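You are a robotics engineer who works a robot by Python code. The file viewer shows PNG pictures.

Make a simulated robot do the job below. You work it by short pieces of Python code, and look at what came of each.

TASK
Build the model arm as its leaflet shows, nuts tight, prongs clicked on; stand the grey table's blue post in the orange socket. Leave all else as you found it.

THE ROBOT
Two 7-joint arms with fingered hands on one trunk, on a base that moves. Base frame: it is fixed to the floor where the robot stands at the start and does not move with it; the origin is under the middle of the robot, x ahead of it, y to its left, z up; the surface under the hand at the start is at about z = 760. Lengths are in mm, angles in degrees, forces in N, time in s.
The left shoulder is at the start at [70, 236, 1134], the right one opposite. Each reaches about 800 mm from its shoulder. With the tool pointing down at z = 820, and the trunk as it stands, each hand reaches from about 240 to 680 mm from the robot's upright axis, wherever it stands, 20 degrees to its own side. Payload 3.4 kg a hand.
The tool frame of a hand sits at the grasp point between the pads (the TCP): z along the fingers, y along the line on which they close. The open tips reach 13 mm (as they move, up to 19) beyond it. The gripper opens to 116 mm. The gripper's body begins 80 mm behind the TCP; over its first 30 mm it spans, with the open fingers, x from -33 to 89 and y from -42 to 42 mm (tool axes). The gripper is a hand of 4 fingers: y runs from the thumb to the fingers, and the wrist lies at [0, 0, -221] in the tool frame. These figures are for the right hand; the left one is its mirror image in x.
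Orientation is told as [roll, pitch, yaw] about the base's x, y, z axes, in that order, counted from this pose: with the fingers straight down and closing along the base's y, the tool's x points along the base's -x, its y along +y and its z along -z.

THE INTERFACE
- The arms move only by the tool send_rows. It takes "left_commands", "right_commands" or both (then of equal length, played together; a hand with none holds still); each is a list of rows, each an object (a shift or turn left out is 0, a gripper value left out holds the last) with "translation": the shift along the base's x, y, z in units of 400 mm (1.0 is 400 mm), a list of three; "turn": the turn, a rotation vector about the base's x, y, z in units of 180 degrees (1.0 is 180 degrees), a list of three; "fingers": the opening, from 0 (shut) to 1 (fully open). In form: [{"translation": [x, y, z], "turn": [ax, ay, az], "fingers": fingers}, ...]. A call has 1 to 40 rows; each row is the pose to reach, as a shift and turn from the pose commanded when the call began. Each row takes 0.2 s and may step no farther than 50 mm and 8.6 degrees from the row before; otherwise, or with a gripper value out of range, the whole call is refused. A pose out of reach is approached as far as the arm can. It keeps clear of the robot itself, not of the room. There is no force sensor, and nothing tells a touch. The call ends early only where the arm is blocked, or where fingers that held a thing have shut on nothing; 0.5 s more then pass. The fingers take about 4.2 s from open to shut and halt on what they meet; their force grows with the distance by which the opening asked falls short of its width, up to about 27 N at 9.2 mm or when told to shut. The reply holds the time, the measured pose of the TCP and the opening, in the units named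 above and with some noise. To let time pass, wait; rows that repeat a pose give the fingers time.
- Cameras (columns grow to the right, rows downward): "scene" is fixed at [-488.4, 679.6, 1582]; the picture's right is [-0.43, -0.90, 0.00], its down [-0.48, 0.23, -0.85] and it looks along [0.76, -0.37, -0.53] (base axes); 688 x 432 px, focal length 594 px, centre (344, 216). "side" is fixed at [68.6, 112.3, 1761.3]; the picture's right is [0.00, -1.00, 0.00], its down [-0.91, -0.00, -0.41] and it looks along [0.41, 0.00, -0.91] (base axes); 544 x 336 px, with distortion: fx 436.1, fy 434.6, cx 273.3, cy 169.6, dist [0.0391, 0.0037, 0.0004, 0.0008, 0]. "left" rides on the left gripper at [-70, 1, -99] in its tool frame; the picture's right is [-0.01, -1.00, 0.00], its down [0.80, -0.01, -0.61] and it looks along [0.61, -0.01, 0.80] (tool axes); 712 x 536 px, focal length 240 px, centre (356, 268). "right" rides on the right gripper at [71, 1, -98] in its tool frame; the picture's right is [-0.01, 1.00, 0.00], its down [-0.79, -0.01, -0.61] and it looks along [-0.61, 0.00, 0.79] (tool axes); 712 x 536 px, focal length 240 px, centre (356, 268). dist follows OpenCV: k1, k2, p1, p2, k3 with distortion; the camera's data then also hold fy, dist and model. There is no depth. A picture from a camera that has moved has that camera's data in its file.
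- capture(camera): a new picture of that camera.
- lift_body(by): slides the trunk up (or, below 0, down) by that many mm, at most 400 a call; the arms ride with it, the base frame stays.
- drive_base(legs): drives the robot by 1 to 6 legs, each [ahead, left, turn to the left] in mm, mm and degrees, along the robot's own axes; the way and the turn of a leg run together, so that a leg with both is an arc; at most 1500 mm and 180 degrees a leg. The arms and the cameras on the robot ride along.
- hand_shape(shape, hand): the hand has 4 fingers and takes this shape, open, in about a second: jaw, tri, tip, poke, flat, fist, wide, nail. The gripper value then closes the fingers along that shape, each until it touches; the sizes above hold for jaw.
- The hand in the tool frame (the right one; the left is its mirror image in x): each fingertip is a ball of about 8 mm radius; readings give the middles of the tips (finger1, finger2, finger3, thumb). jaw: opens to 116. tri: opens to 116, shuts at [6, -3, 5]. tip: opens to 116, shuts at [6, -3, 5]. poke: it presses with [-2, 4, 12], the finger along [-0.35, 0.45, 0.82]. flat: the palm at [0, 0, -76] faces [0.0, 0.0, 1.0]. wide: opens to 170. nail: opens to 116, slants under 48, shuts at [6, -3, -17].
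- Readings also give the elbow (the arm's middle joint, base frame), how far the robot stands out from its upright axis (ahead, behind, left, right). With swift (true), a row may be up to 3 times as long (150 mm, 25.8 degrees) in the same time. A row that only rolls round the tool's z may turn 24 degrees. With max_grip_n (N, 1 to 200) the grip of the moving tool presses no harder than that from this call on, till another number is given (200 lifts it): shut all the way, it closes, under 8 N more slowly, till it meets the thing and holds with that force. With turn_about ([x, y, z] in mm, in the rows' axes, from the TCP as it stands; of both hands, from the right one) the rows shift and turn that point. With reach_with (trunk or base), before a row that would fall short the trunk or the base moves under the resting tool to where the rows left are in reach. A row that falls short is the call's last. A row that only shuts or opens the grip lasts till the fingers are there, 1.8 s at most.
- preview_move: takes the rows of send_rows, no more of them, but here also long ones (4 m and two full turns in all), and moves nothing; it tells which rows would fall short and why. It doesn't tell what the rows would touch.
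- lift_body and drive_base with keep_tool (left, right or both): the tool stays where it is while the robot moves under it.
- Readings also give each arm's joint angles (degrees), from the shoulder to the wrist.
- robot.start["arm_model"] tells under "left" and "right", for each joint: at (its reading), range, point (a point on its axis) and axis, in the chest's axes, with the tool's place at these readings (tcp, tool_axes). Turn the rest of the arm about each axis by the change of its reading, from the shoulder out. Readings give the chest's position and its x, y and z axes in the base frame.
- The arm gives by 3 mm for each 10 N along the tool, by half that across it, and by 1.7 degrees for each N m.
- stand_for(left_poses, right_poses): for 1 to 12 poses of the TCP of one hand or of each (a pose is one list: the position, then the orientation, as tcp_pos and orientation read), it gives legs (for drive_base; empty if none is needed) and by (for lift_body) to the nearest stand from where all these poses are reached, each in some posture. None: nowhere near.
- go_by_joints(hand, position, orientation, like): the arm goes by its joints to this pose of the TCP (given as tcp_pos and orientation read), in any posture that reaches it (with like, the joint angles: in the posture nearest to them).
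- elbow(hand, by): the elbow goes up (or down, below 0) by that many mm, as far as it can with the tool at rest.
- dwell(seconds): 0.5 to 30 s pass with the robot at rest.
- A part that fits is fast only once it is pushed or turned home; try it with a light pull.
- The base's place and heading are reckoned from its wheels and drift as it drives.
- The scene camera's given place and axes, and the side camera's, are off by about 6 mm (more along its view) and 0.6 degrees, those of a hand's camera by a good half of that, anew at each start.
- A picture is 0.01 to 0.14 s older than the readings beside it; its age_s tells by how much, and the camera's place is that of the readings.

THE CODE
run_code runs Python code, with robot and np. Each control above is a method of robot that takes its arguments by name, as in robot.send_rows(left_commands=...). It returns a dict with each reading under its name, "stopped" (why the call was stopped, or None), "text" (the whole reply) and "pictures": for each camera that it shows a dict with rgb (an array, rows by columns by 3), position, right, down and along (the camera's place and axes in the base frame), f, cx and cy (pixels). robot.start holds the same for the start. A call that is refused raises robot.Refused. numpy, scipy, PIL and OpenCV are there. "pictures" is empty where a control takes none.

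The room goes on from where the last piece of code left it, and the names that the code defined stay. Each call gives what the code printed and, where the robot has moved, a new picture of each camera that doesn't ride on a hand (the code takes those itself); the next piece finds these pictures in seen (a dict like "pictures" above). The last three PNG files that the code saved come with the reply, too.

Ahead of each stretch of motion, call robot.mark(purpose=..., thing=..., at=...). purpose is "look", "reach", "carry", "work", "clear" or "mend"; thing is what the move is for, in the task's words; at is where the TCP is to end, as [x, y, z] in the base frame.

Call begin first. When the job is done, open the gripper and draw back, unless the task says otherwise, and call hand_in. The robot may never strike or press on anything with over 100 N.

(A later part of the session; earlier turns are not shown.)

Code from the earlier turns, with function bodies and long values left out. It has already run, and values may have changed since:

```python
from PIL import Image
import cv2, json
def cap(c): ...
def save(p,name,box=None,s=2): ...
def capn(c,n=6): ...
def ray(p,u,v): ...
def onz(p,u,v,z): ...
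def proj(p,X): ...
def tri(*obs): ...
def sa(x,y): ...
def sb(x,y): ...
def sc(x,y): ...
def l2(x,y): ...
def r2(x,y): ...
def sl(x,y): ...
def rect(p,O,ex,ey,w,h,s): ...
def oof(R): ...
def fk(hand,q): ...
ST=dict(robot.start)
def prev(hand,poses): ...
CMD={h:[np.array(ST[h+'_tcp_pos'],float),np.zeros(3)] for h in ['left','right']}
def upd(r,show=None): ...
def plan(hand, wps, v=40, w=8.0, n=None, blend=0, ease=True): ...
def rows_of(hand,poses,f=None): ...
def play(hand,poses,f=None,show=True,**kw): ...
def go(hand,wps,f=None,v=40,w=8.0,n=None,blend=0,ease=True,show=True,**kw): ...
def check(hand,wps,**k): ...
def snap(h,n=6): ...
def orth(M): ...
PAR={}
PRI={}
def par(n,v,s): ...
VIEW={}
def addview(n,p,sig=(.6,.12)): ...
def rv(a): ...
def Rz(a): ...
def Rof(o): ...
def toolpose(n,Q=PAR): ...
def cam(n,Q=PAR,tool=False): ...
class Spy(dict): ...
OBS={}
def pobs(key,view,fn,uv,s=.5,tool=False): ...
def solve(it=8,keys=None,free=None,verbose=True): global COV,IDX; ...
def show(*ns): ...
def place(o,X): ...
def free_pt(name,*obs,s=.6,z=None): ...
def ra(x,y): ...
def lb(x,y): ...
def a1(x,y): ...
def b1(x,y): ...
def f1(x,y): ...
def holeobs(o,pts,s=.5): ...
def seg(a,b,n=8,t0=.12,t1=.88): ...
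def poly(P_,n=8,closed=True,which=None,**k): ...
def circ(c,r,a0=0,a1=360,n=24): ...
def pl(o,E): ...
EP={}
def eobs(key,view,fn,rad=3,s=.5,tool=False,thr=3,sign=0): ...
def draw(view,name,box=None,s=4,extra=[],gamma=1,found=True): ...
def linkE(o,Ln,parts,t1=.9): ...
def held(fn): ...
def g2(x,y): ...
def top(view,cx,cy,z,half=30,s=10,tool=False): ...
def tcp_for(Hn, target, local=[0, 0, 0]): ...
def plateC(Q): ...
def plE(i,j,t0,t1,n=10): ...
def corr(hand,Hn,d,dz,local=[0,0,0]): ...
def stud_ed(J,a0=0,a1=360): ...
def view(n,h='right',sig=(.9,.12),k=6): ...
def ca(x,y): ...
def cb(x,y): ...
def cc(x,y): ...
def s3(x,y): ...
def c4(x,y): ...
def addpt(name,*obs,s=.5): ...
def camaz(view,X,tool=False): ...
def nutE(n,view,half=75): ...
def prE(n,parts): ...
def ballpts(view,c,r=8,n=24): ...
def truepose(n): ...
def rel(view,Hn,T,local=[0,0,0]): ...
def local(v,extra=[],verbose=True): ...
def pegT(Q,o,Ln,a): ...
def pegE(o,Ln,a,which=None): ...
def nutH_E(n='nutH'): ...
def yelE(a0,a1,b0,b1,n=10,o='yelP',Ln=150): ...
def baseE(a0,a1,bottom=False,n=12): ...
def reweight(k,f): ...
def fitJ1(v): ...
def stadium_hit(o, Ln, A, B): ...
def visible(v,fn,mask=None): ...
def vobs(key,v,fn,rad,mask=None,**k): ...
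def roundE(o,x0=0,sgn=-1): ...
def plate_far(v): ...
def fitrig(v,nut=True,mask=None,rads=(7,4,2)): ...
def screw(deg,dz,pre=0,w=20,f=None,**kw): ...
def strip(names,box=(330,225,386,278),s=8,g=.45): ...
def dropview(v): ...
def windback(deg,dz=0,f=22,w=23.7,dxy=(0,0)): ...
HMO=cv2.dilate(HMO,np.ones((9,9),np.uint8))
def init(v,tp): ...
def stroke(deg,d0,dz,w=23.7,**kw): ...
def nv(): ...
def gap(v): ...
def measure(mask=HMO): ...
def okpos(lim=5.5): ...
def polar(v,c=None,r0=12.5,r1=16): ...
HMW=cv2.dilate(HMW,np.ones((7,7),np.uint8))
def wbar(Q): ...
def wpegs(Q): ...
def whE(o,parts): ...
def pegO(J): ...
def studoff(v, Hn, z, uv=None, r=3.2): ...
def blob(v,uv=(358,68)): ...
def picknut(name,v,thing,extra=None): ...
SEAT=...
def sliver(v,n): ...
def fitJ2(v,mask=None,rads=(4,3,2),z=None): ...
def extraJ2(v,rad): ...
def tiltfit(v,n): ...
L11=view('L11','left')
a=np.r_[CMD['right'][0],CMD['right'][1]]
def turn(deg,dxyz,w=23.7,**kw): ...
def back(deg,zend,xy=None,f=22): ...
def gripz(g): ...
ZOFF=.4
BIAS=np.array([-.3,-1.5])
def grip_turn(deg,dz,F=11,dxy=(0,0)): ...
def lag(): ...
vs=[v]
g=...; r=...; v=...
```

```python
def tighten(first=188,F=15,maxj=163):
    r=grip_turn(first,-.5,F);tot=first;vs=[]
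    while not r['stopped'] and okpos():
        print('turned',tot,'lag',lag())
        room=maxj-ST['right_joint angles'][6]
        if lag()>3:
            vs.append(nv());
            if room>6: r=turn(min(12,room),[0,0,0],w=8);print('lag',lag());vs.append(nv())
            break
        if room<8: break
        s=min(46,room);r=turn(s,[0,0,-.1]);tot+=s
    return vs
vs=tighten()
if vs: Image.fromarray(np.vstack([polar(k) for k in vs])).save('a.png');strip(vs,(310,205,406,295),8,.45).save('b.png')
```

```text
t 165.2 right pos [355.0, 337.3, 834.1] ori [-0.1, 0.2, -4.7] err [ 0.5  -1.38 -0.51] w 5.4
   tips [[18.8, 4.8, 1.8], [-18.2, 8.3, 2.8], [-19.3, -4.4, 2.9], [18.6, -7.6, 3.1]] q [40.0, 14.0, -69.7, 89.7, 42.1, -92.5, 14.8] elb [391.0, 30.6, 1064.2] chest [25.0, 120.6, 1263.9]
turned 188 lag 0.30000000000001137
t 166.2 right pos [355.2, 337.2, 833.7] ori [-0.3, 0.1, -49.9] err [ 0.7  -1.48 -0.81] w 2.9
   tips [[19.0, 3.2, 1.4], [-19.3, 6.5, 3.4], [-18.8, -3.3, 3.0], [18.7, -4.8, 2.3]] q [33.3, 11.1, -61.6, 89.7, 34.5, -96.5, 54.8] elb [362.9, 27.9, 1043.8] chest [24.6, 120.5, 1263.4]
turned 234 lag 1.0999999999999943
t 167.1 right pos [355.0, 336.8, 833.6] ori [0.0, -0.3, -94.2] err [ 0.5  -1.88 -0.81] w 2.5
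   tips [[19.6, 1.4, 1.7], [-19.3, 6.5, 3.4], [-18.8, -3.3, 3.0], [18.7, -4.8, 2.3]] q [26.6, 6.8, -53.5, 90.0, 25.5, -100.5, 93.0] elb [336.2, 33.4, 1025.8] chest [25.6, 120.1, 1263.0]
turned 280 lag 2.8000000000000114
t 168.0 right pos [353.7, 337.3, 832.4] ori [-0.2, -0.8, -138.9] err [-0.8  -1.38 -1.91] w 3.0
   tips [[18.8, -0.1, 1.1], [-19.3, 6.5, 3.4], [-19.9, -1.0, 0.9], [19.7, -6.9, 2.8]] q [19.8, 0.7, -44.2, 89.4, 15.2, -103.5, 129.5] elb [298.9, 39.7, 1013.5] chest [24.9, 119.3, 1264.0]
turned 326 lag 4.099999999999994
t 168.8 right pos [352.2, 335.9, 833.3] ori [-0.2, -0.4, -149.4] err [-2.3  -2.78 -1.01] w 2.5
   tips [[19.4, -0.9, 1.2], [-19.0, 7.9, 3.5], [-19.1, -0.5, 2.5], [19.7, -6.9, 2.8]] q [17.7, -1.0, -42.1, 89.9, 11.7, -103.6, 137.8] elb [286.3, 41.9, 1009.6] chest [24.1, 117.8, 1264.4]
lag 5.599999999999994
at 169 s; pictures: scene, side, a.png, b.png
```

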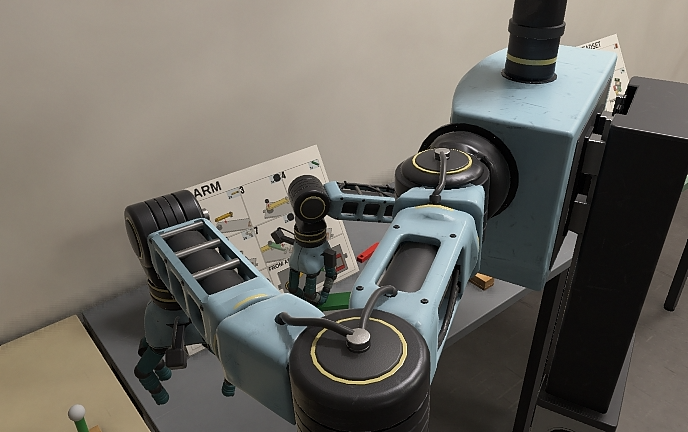

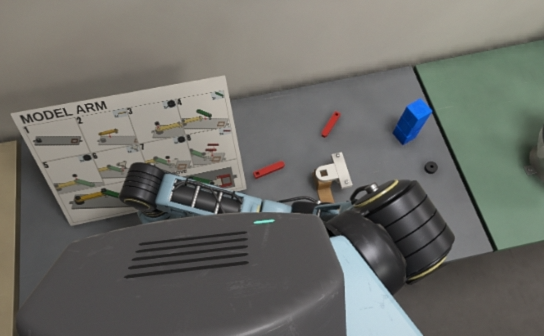

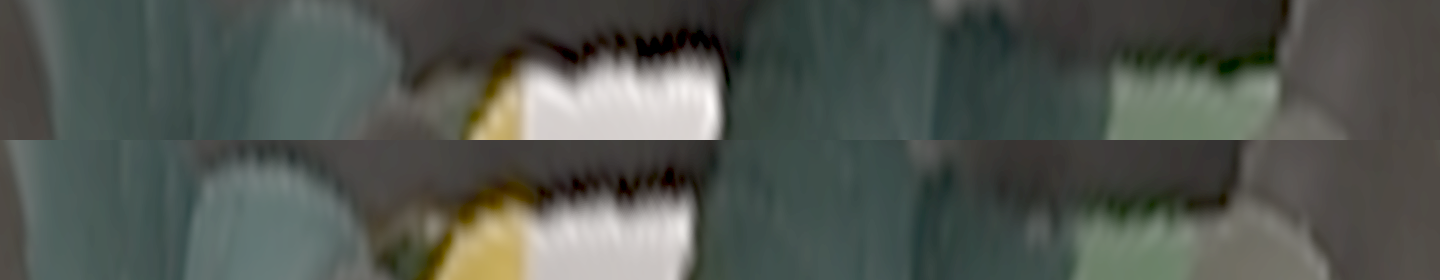

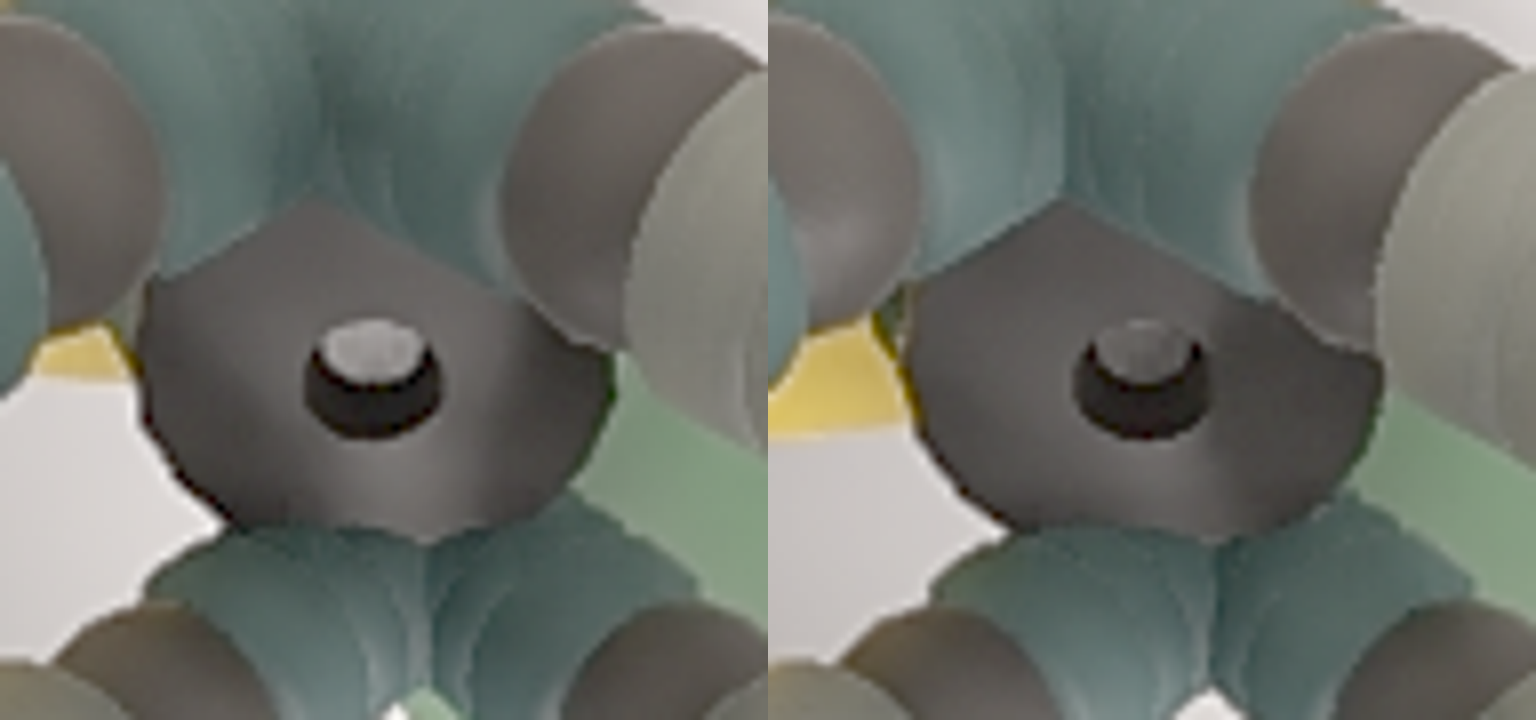

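```python
for k in range(36,46): dropview('R%d'%k)
def release(thing,f=104,up=45):
    a=np.r_[CMD['right'][0],CMD['right'][1]];l=max(lag(),0)
    robot.mark(purpose='clear',thing=thing,at=[a[0],a[1],a[2]+up])
    return play('right',np.array([a+[0,0,.7,0,0,l],a+[0,0,.7,0,0,l],a+[0,0,8,0,0,l],a+[0,0,up*.55,0,0,l],a+[0,0,up*.9,0,0,l],a+[0,0,up,0,0,l]]),[None,26,f,f,f,f])
r=release('second nut')
v=nv();print(v);draw(v,'a.png',None,2,gamma=.7,extra=[(linkE('grnP','Lg','lr')(PAR)[:,0],False),(linkE('yelQ','Ly','lr')(PAR)[:,0],False)]);VG2=v
g=place(PAR['wh'],[29,0,0])[0]+[-.8,-.3,0]
wp=[[425,150,895,-115],[g[0]-3,g[1]+10,885,-79],[g[0],g[1],858,-77.3]]
if okpos() and check('right',wp,v=42,w=8.4,blend=60):
    robot.mark(purpose='reach',thing='white wrist part',at=[g[0],g[1],820])
    go('right',wp,f=104,v=42,w=8.4,blend=60)
    v=nv();print(v);draw(v,'b.png',None,2,gamma=.9,extra=[(whE('wh','hlrfLR')(PAR)[:,0],False)])
```

```text
STOPPED stopped in row 6 (right hand): the arm was blocked; the commanded pose is now the measured one
t: 171.1
left_tcp_pos: [48.2, 618.2, 1030.3]
left_orientation: [-0.2, 0.1, 162.0]
left_grip_width: 61.7
left_shape: jaw
left_fingertips: [[-19.6, 39.3, 3.7], [19.1, 39.4, 5.3], [19.2, -38.5, 3.3], [-18.9, -39.2, 4.9]]
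left_joint angles: [86.3, 106.4, -89.5, 133.0, -91.5, 87.0, 64.0]
left_elbow: [-246.3, 543.3, 1270.7]
right_tcp_pos: [349.6, 331.5, 834.3]
right_orientation: [1.3, -0.9, -144.7]
right_grip_width: 82.2
right_shape: jaw
right_fingertips: [[18.3, 67.8, 1.3], [-18.5, 48.6, 4.9], [-19.0, -70.9, -1.3], [18.5, -43.0, 5.0]]
right_joint angles: [18.0, -0.8, -43.0, 90.1, 11.7, -105.2, 133.9]
right_elbow: [288.1, 41.0, 1014.6]
right joints allow a turn about the tool's z of: [40.0, -340.0]
trunk travel left (down, up): [-770.0, 170.0]
robot x, y, heading: [25.5, 114.3, 34.7]
stands out: [487.0, 263.0, 570.0, 298.0]
chest position: [23.7, 118.1, 1264.8]
chest axes: [[0.8226, 0.5686, 0.0005], [-0.5686, 0.8226, -0.0017], [-0.0014, 0.0011, 1.0]]
stopped in row 6 (right hand): the arm was blocked; the commanded pose is now the measured one
t 171.1 right pos [349.6, 331.5, 834.3] ori [1.3, -0.9, -144.7] err [ -4.9   -7.18 -45.01] w 82.2
   tips [[18.3, 67.8, 1.3], [-18.5, 48.6, 4.9], [-19.0, -70.9, -1.3], [18.5, -43.0, 5.0]] q [18.0, -0.8, -43.0, 90.1, 11.7, -105.2, 133.9] elb [288.1, 41.0, 1014.6] chest [23.7, 118.1, 1264.8]
R46
at 171 s; pictures: scene, side, a.png
```

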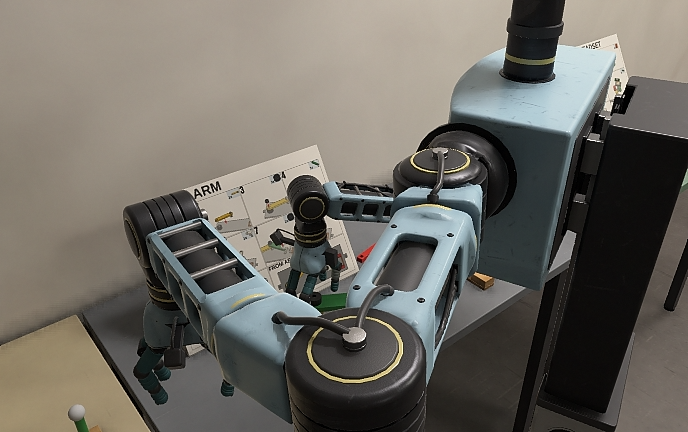

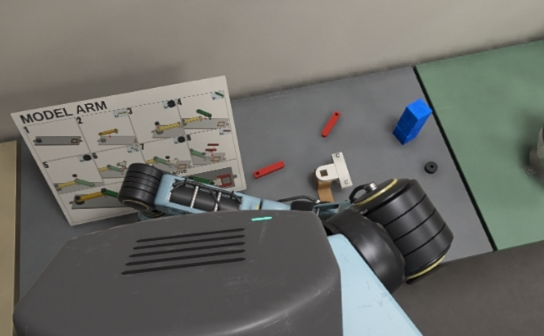

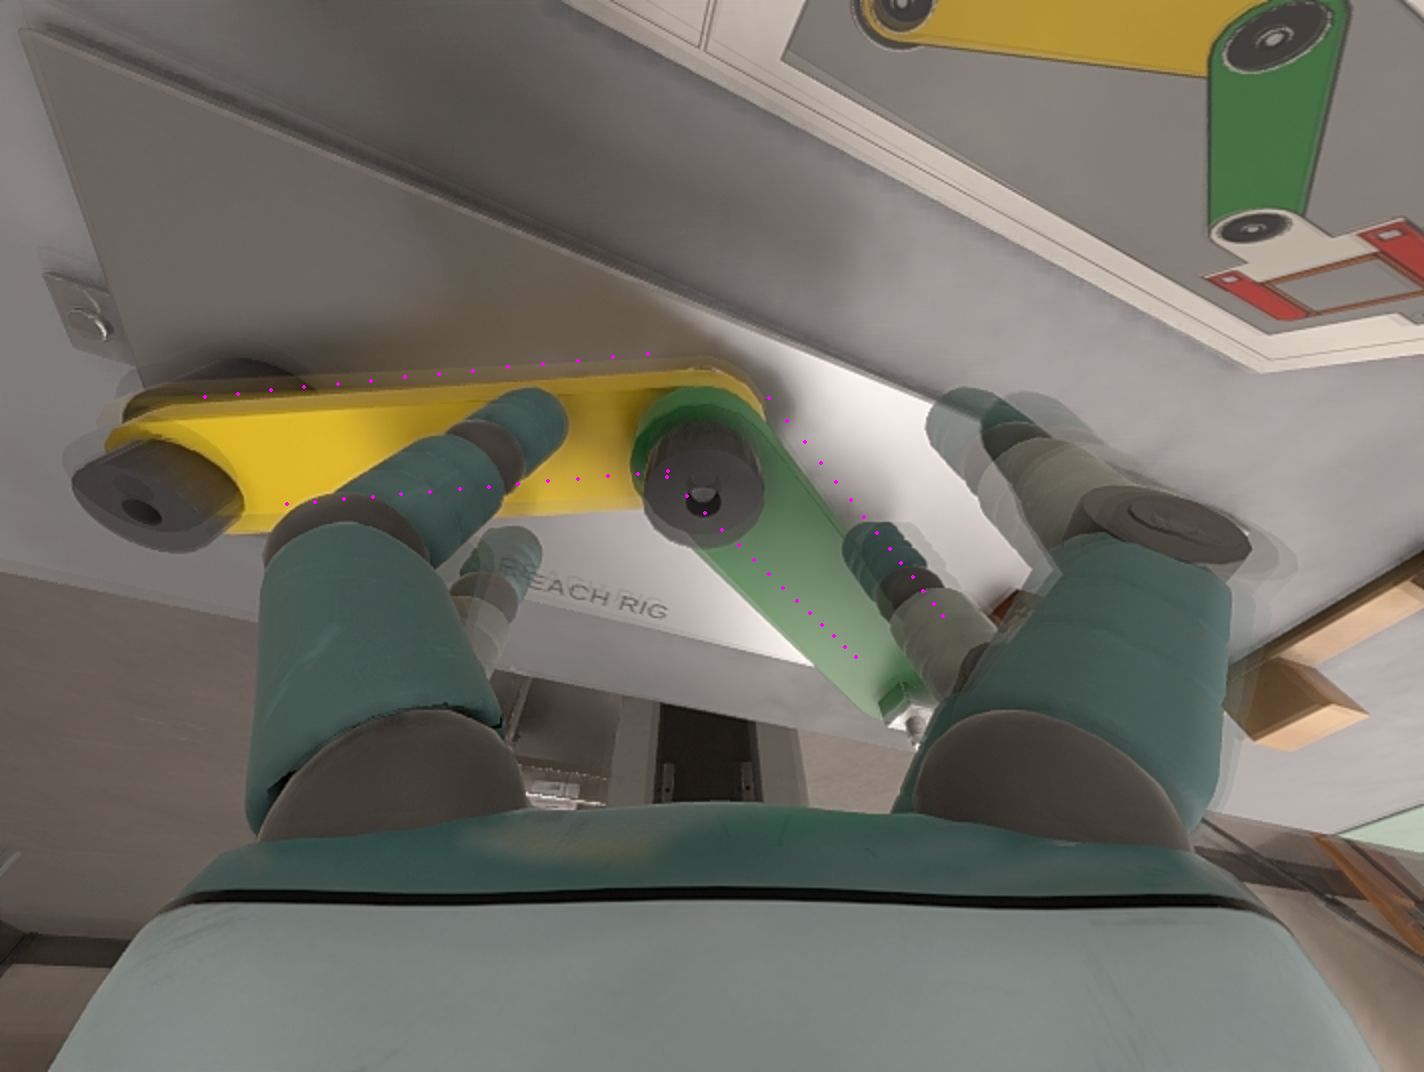

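```python
CMD['right']=[np.array([349.6,331.5,834.3])-np.r_[BIAS,0]*0,np.array([1.3,-.9,-144.7])]
v=nv();print(v,VIEW[v]['position']);draw(v,'a.png',None,2,gamma=.7)
L12=view('L12','left');Image.fromarray(np.hstack([cv2.resize((255*(p['rgb'][265:385,225:335]/255.)**.6).astype(np.uint8),None,fx=7,fy=7,interpolation=cv2.INTER_CUBIC) for p in(L11,L12)])).save('b.png')
save(snap('scene'),'c.png',(255,200,375,330),8)
```

```text
R47 [410.6 374.3 929.4]
at 171 s; pictures: a.png, b.png, c.png
```

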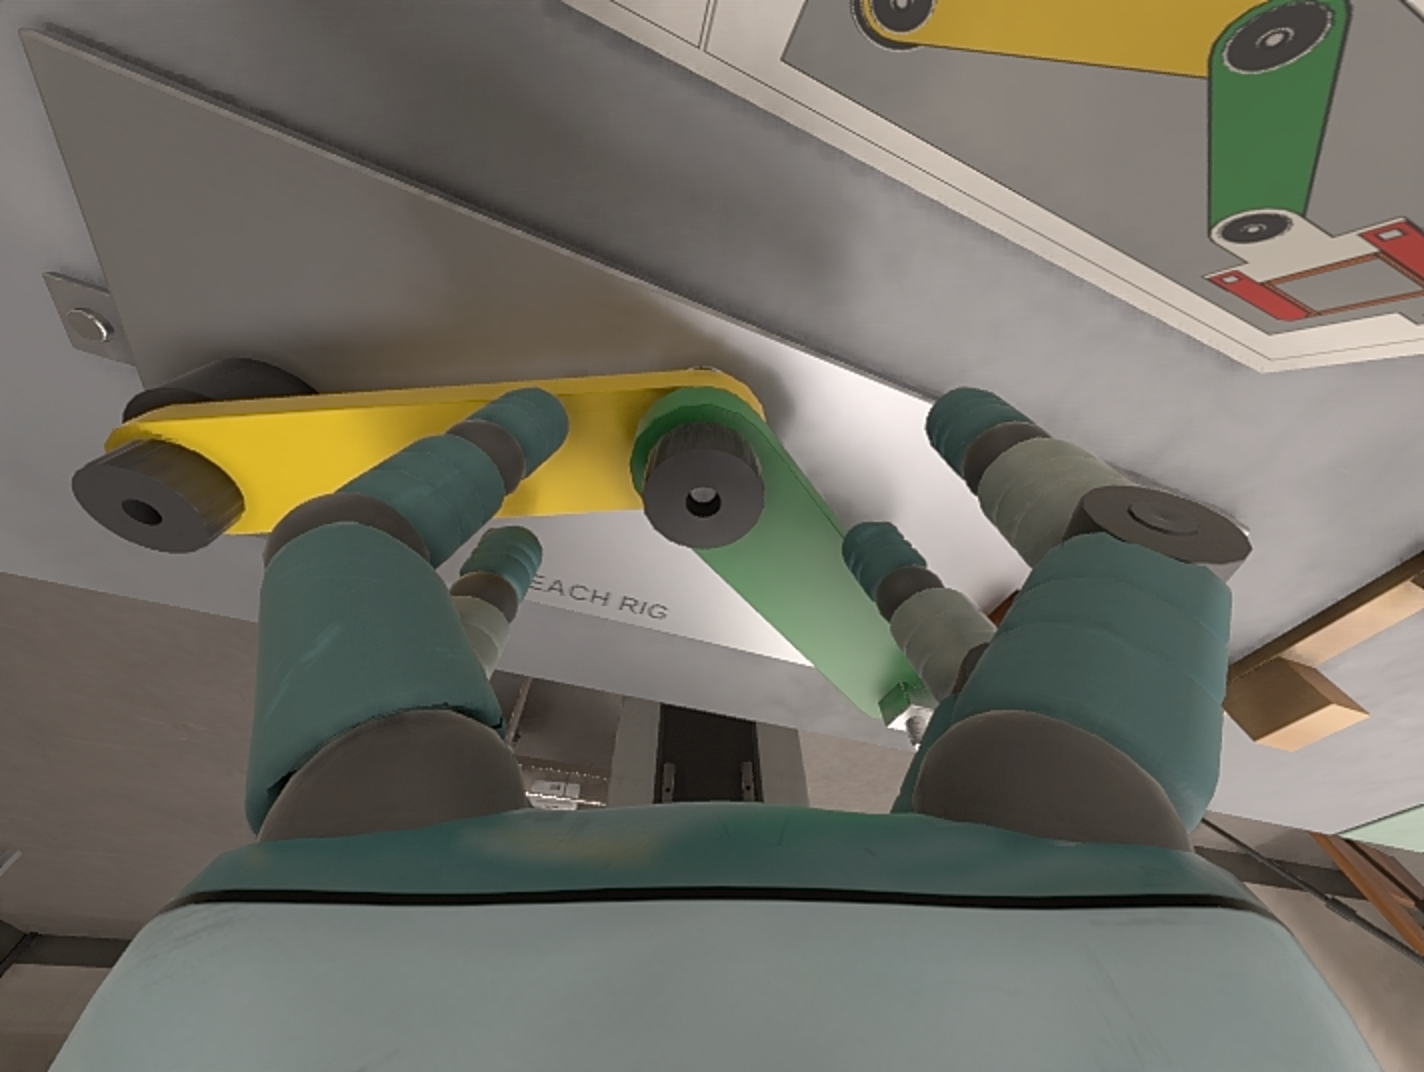

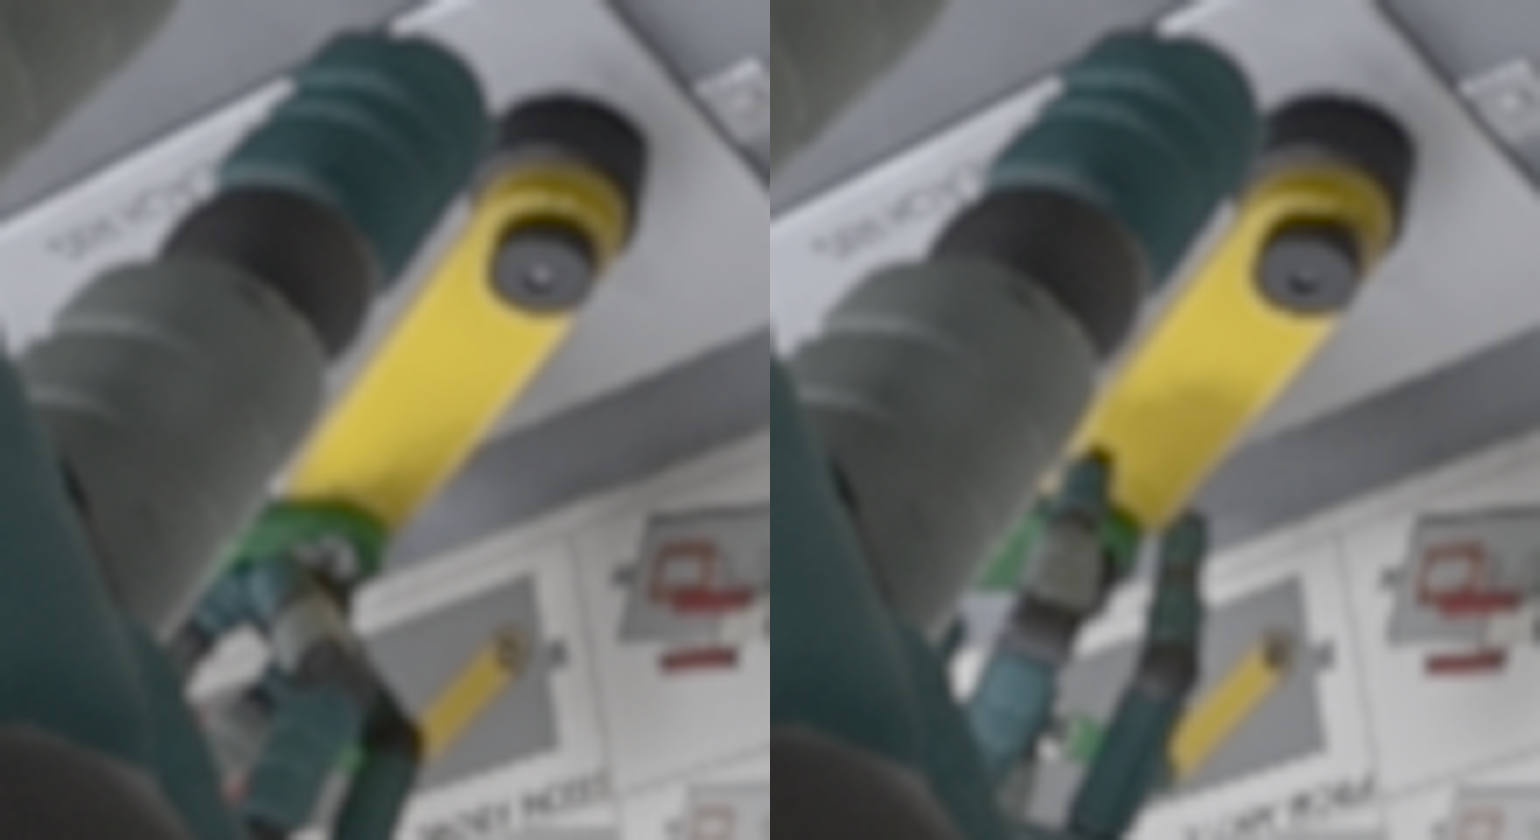

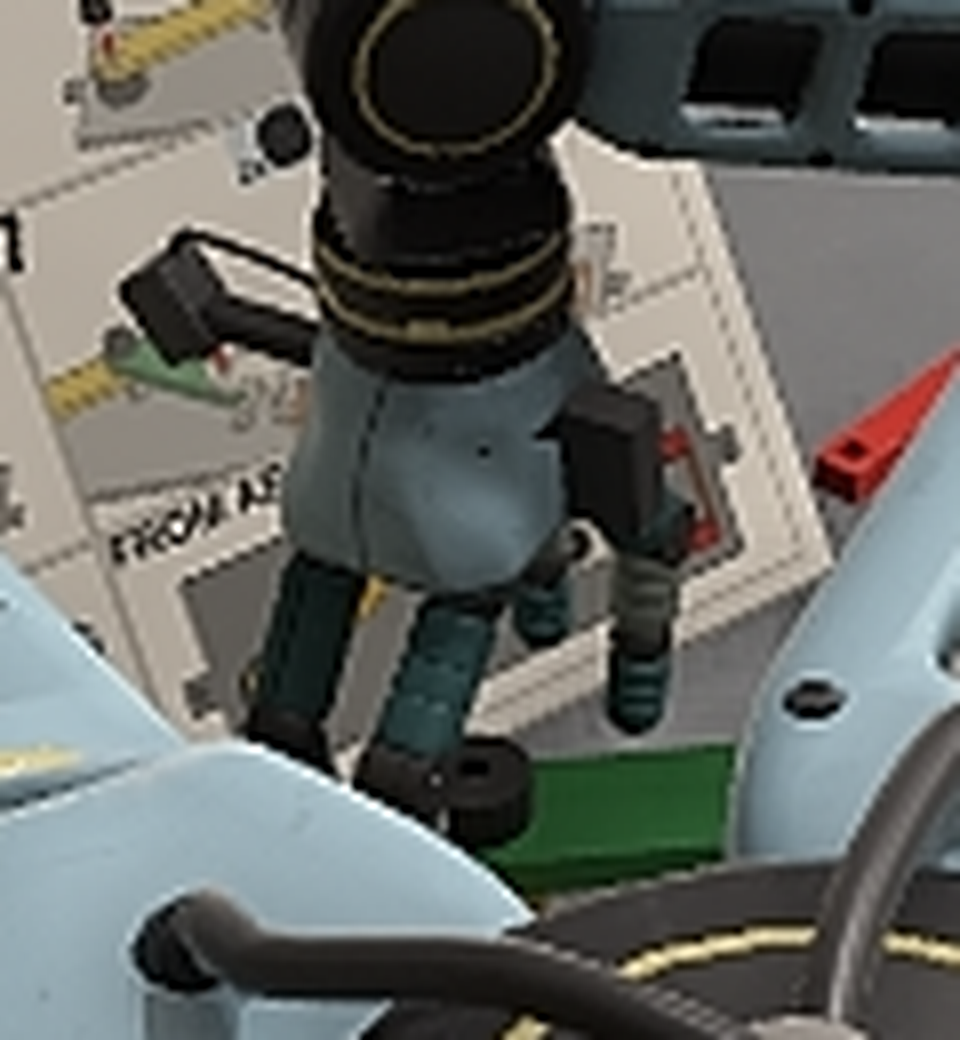

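```python
robot.mark(purpose='clear',thing='second nut',at=[352,335,880])
a=np.r_[CMD['right'][0],CMD['right'][1]]
r=play('right',np.array([a+[0,0,z,0,0,0] for z in(8,24,38,44,45)]),104)
CMD['right']=[np.array(ST['right_tcp_pos'])-[-.3,-1.5,-.5],np.array(ST['right_orientation'])]
v=nv();print(v);VG2=v;draw(v,'a.png',None,2,gamma=.7,extra=[(linkE('grnP','Lg','lr')(PAR)[:,0],False),(linkE('yelQ','Ly','lr')(PAR)[:,0],False),(poly(plateC(PAR)[[0,1,3,2]],21,t0=0,t1=1)[:,0],False)])
```

```text
t 172.8 right pos [351.1, 334.1, 877.1] ori [1.2, -1.2, -145.9] err [ 1.5  2.6 -2.2] w 104.0
   tips [[19.4, 60.3, 4.6], [-19.3, 60.3, 5.3], [-18.9, -60.0, 4.5], [18.2, -59.1, 5.2]] q [19.5, -2.4, -41.3, 95.6, 11.8, -113.0, 135.2] elb [289.8, 50.8, 1015.8] chest [24.5, 119.5, 1263.8]
R48
at 173 s; pictures: scene, side, a.png
```

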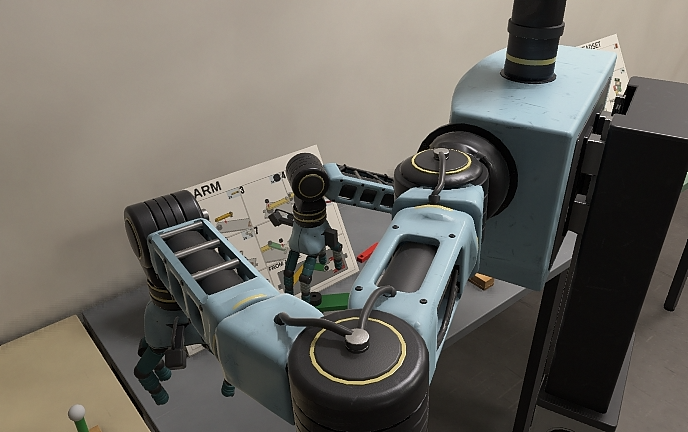

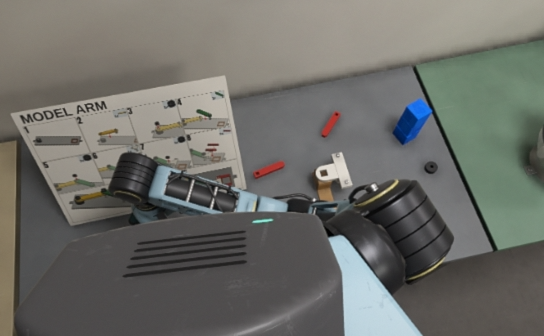

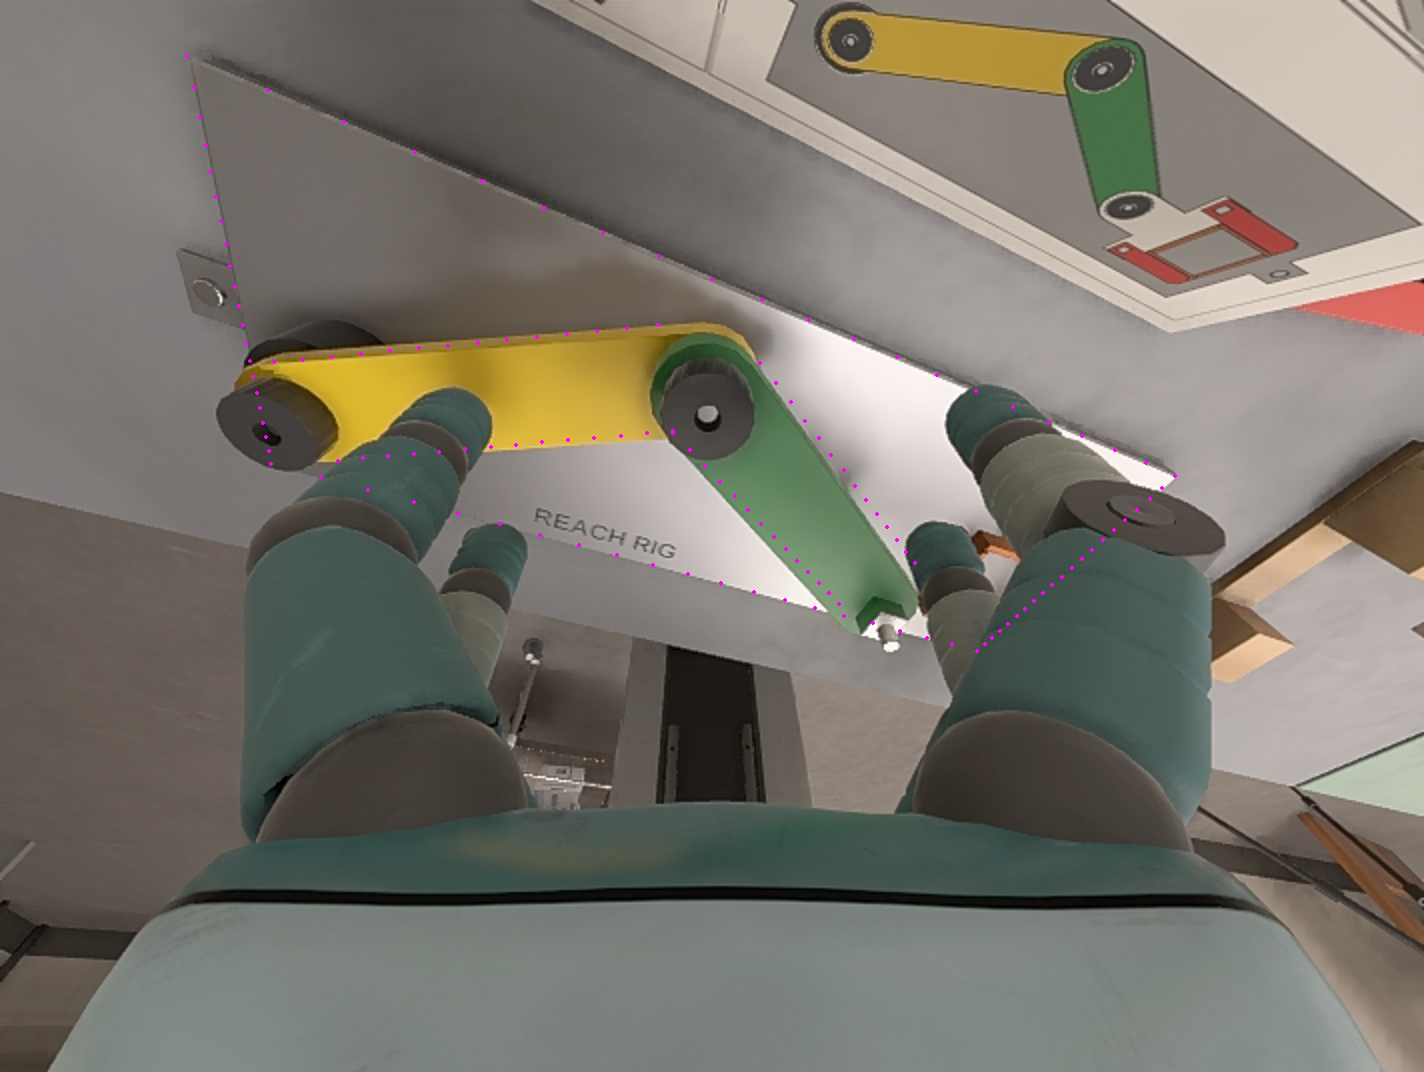

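```python
v='R48';V=VIEW[v];PRI['v_R48'][1][3:]=[.2,.2,.3]
par('yelR',PAR['yelQ']+[0,0,0,-1,0,0],[.4,.4,.4,1.5,.3,.4]);par('grnR',PAR['grnP']+[-2,-1.5,-.5,-1.5,0,0],[3,3,2,2,.3,.4])
OBS[(v,'joint')]=lambda Q:(place(Q['yelR'],[Q['Ly'][0],0,12])[0]-Q['grnR'][:3])/.35
par('n1z',820.5,3);par('n2z',832.5,3)
addpt('screw2',(V,208/2,292/2),s=1)
pobs('gs',v,lambda Q:place(Q['grnR'],[Q['Lg'][0],0,Q['studh'][0]]),[891/2,646/2],.5)
local(v,['yelR','grnR']);OCC=[('yelR',150),('grnR',130)]
for rad in(3,2,1.5):
    vobs('p32',v,plE(3,2,.55,.97,8),rad,HMW,s=1);eobs('p13',v,plE(3,1,.38,.62),rad,s=.7);eobs('pn',v,plE(2,0,.53,.68),rad,s=.7)
    eobs('y',v,yelE(.15,.85,.55,.88,12,'yelR',150),rad);eobs('g',v,yelE(.1,.9,.25,.9,12,'grnR',130),rad)
    eobs('n1',v,lambda Q:np.concatenate([circ(np.r_[Q['J1'][:2],Q['n1z']],14.4,80,230,14),circ(np.r_[Q['J1'][:2],Q['n1z']],4.2)]),rad,thr=1.5)
    eobs('n2',v,lambda Q:np.concatenate([circ(np.r_[place(Q['yelR'],[150,0,0])[0,:2],Q['n2z']],14.4,140,290,14),circ(np.r_[place(Q['yelR'],[150,0,0])[0,:2],Q['n2z']],4.2,110,320,10)]),rad,thr=1.5)
    local(v,['yelR','grnR','n1z','n2z'])
show('v_R48','yelR','grnR','n1z','n2z');print(pegT(PAR,'grnR','Lg','ag'),truepose(v)[0],CMD['right'])
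draw(v,'a.png',(80,130,500,340),4,gamma=.6)
```

```text
rms {}
rms {('R48', 'joint'): 1.4, ('R48', 'gs'): 2.3, ('R48', 'y'): 1.3, ('R48', 'n2'): 1.6}
rms {('R48', 'joint'): 1.4, ('R48', 'gs'): 2.3}
rms {('R48', 'joint'): 1.4, ('R48', 'gs'): 2.3}
v_R48 [ 351.92  334.18  877.3     1.03   -1.17 -145.82] +- [0.28 0.33 0.45 0.13 0.13 0.08]
yelR [262.33 456.13 806.76 -52.3    0.13  -0.5 ] +- [0.27 0.25 0.37 0.16 0.28 0.26]
grnR [ 354.83  337.61  820.28 -108.63   -0.26   -0.52] +- [0.33 0.47 0.64 0.17 0.29 0.3 ]
n1z [821.68] +- [0.24]
n2z [834.19] +- [0.62]
[313.58 215.24 821.44 -82.91] [353.49 335.23 877.94] [array([351.4, 335.6, 877.6]), array([   1.2,   -1.2, -145.9])]
at 173 s; pictures: a.png
```

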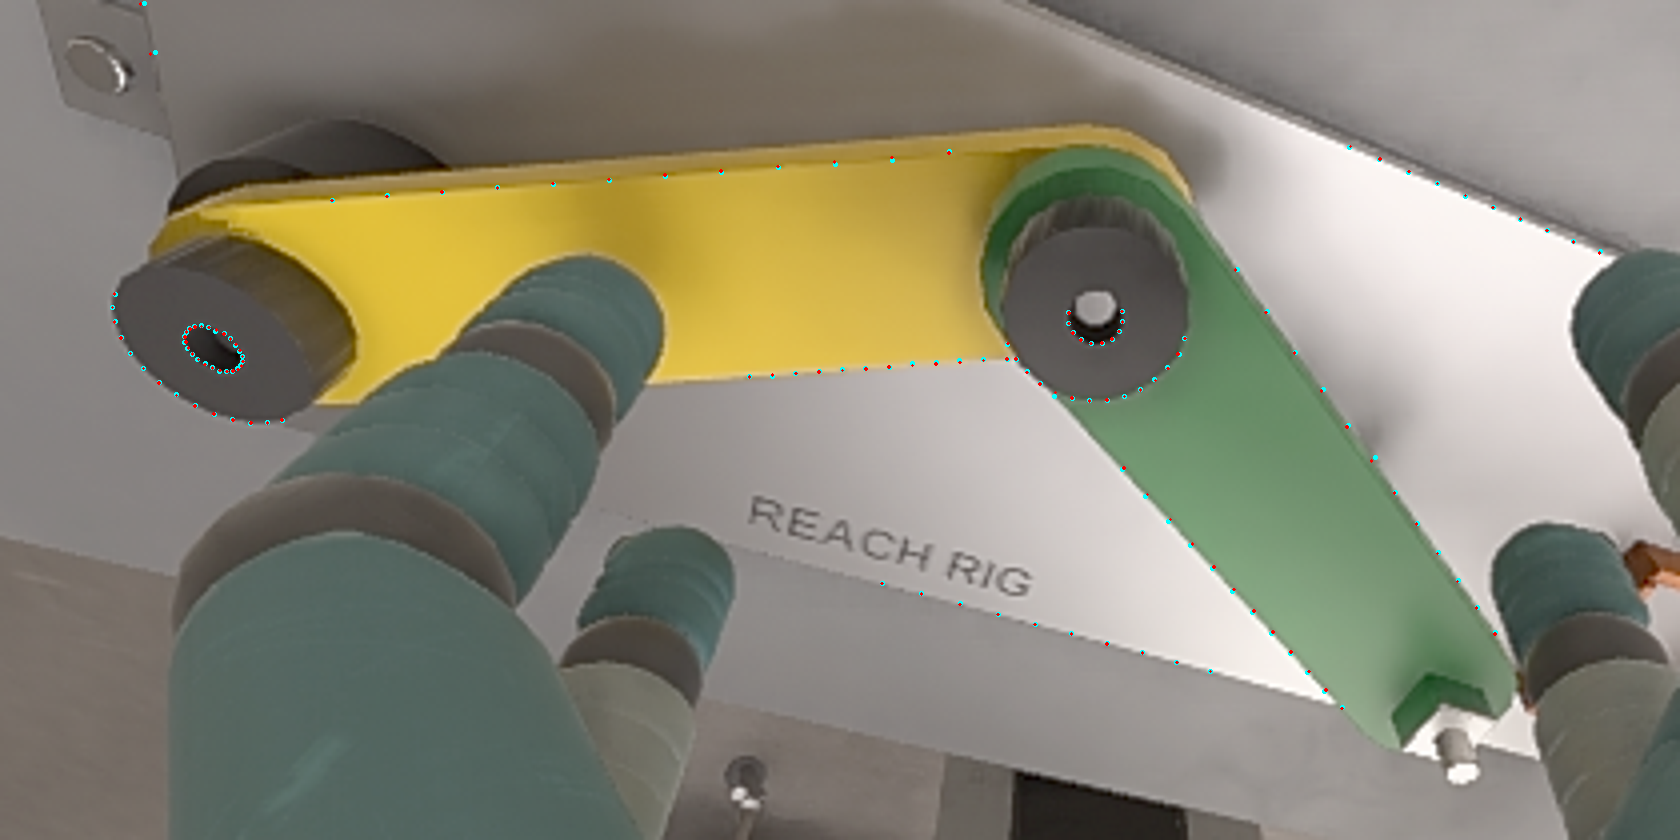

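```python
def phase(v,c,arcs):
    par('np_',c,[2,2,2,.001])
    for rad in(4,2):
        eobs('nH',v,nutH_E('np_'),rad,tool=True,thr=1.5);solve(keys=[(v,'nH')],free=['np_'],verbose=False)
    del OBS[(v,'nH')]
    cc_=PAR['np_'][:3];out=[]
    fn=held(lambda Q:np.concatenate([circ(cc_,14.4,a0,a1,int((a1-a0)/1.5)) for a0,a1 in arcs]))
    eobs('ph',v,fn,2,tool=True,thr=2);f=EP[(v,'ph')][0];del OBS[(v,'ph')]
    X=np.array([onz(cam(v,PAR,True),u,w,-cc_[2])*[-1,1,-1] for u,w in f])-cc_
    a=np.degrees(np.arctan2(X[:,1],X[:,0]))+VIEW[v]['ori'][2];r_=np.hypot(X[:,0],X[:,1]);A=np.radians(a)
    for n in(12,14,16,18,20,24):
        M=np.c_[np.ones_like(A),np.cos(A),np.sin(A),np.cos(n*A),np.sin(n*A)];s=np.linalg.lstsq(M,r_,rcond=None)[0]
        out.append((n,round(float(np.hypot(*s[3:])),2),round(float(np.degrees(np.arctan2(s[4],s[3]))/n%(360/n)),1)))
    print(v,cc_,VIEW[v]['ori'][2],out);return a,r_
A2=[(-110,-50),(50,110)]
for k in('R8','R9','R11','R12','R14','R15','R19','R20','R21','R22','R23','R43','R44','R45'): phase(k,[0,-.7,0,0],A2)
c=onz(cam('R47',PAR,True),703/2,502/2,0)*[-1,1,-1];phase('R47',np.r_[c,0],A2);
strip(['R45','R47'],(310,205,406,295),8,.45).save('b.png')
```

```text
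R8 [-0.4   0.1   0.15] -168.1 [(12, 0.09, 4.8), (14, 0.1, 18.8), (16, 0.09, 6.5), (18, 0.09, 16.8), (20, 0.08, 7.2), (24, 0.03, 13.9)]
R9 [-0.5  -0.28  0.6 ] 32.1 [(12, 0.07, 22.9), (14, 0.08, 11.2), (16, 0.05, 3.6), (18, 0.07, 19.1), (20, 0.09, 11.5), (24, 0.01, 13.1)]
R11 [-0.65 -0.11  0.88] -138.1 [(12, 0.07, 28.3), (14, 0.11, 17.1), (16, 0.08, 10.3), (18, 0.07, 7.4), (20, 0.06, 2.9), (24, 0.06, 2.4)]
R12 [-0.24  1.41  1.51] -167.9 [(12, 0.07, 23.2), (14, 0.06, 6.9), (16, 0.08, 17.6), (18, 0.09, 6.7), (20, 0.07, 16.6), (24, 0.05, 3.3)]
R14 [-0.41 -0.42  0.12] -168.0 [(12, 0.01, 20.6), (14, 0.03, 14.0), (16, 0.08, 3.0), (18, 0.12, 14.1), (20, 0.12, 4.6), (24, 0.03, 6.1)]
R15 [-0.01 -0.72  0.76] -167.8 [(12, 0.12, 7.7), (14, 0.09, 21.7), (16, 0.08, 10.7), (18, 0.08, 0.9), (20, 0.06, 10.4), (24, 0.06, 5.1)]
R19 [-0.46 -0.95 -0.87] -168.0 [(12, 0.03, 3.9), (14, 0.05, 14.5), (16, 0.08, 1.7), (18, 0.08, 12.4), (20, 0.08, 2.7), (24, 0.03, 2.2)]
R20 [ 0.07 -0.51 -1.3 ] 82.3 [(12, 0.09, 18.5), (14, 0.1, 13.1), (16, 0.08, 8.8), (18, 0.1, 5.4), (20, 0.1, 3.3), (24, 0.06, 12.7)]
R21 [-0.65 -1.2  -0.26] -27.8 [(12, 0.06, 1.4), (14, 0.01, 1.2), (16, 0.06, 6.4), (18, 0.1, 12.9), (20, 0.11, 17.8), (24, 0.05, 7.7)]
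R22 [-0.19 -0.8  -0.32] -133.0 [(12, 0.01, 8.0), (14, 0.04, 18.3), (16, 0.08, 8.3), (18, 0.07, 1.5), (20, 0.0, 4.1), (24, 0.06, 11.8)]
R23 [ 0.45 -0.79 -0.93] -144.3 [(12, 0.11, 0.4), (14, 0.02, 22.8), (16, 0.12, 16.8), (18, 0.12, 8.5), (20, 0.0, 3.1), (24, 0.1, 12.8)]
R43 [-0.3  -0.08 -0.57] -177.0 [(12, 0.16, 20.3), (14, 0.13, 4.4), (16, 0.04, 16.0), (18, 0.07, 9.7), (20, 0.1, 17.0), (24, 0.05, 7.6)]
R44 [-0.06 -0.65  0.63] -138.9 [(12, 0.05, 27.8), (14, 0.1, 18.5), (16, 0.15, 10.7), (18, 0.19, 5.0), (20, 0.19, 18.0), (24, 0.07, 7.6)]
R45 [ 0.44 -0.57  0.09] -149.4 [(12, 0.07, 25.5), (14, 0.08, 14.0), (16, 0.09, 5.8), (18, 0.08, 18.6), (20, 0.08, 10.2), (24, 0.05, 10.5)]
R47 [-0.81 -3.06  0.44] -144.7 [(12, 0.03, 29.5), (14, 0.07, 16.6), (16, 0.11, 7.2), (18, 0.14, 0.2), (20, 0.11, 12.8), (24, 0.02, 0.5)]
at 173 s; pictures: b.png
```

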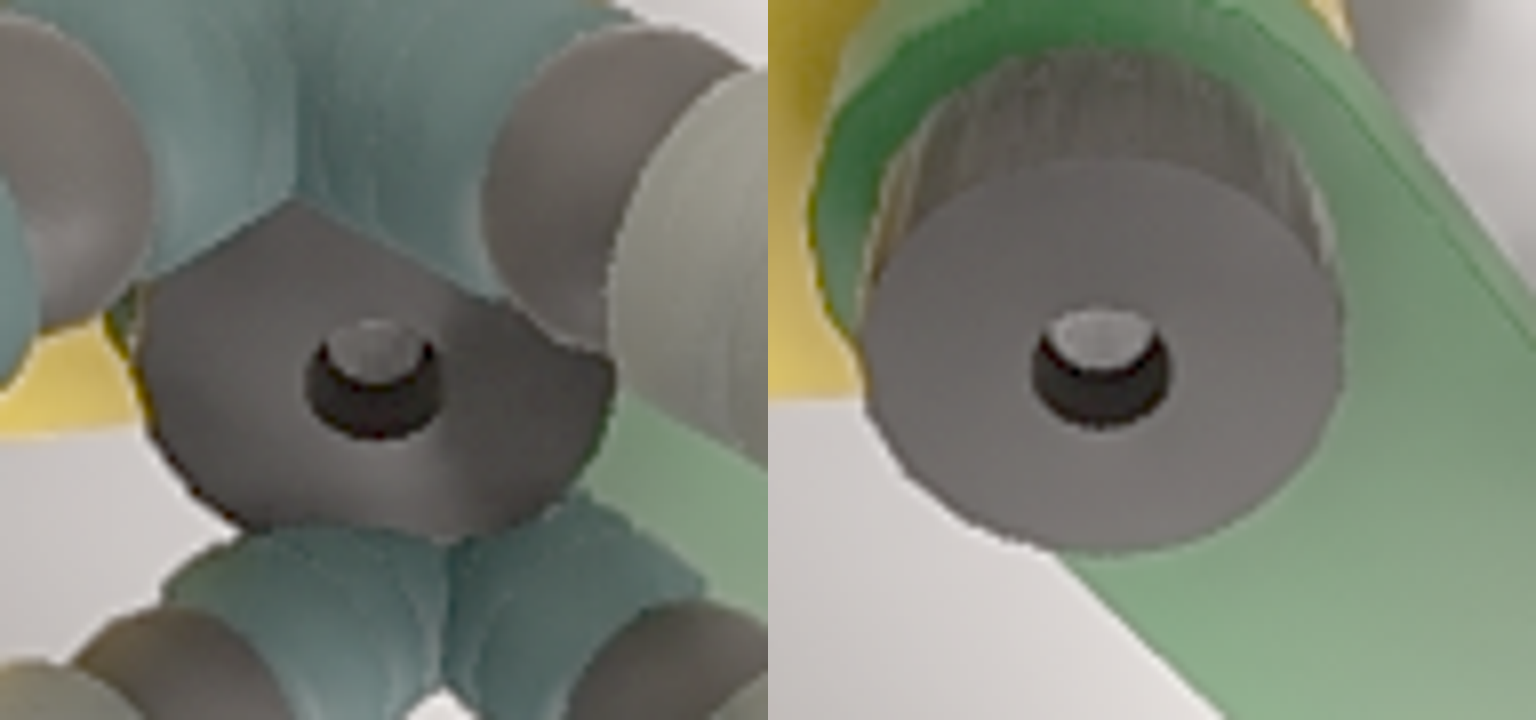

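```python
g=place(PAR['wh'],[29,0,0])[0]+[-.8,-.3,0]
wp=[[425,150,885,-115],[g[0]-3,g[1]+10,880,-79],[g[0],g[1],858,-77.3]]
if check('right',wp,v=42,w=8.2,blend=60):
    robot.mark(purpose='reach',thing='white wrist part',at=[g[0],g[1],820])
    go('right',wp,f=104,v=42,w=8.2,blend=60)
    v=nv();print(v)
    for rad in(6,3,2): eobs('w',v,whE('wh','hlrfLR'),rad);local(v)
    print(truepose(v)[0]);draw(v,'b.png',None,2,gamma=.9)
```

```text
11 rows: every row is in reach
t 176.1 right pos [486.4, -36.7, 858.8] ori [-0.4, 0.3, -77.5] err [-2.27 -1.9   0.8 ] w 104.0
   tips [[19.4, 60.3, 4.6], [-19.3, 60.3, 5.3], [-18.9, -60.0, 4.5], [18.2, -59.1, 5.2]] q [-42.0, 63.2, 15.6, 123.0, 57.2, -78.1, 45.3] elb [308.9, -275.6, 1158.2] chest [25.9, 118.0, 1264.6]
R49
rms {('R49', 'w'): 1.5}
rms {}
rms {}
[486.49 -36.22 859.87]
at 176 s; pictures: scene, side, b.png
```

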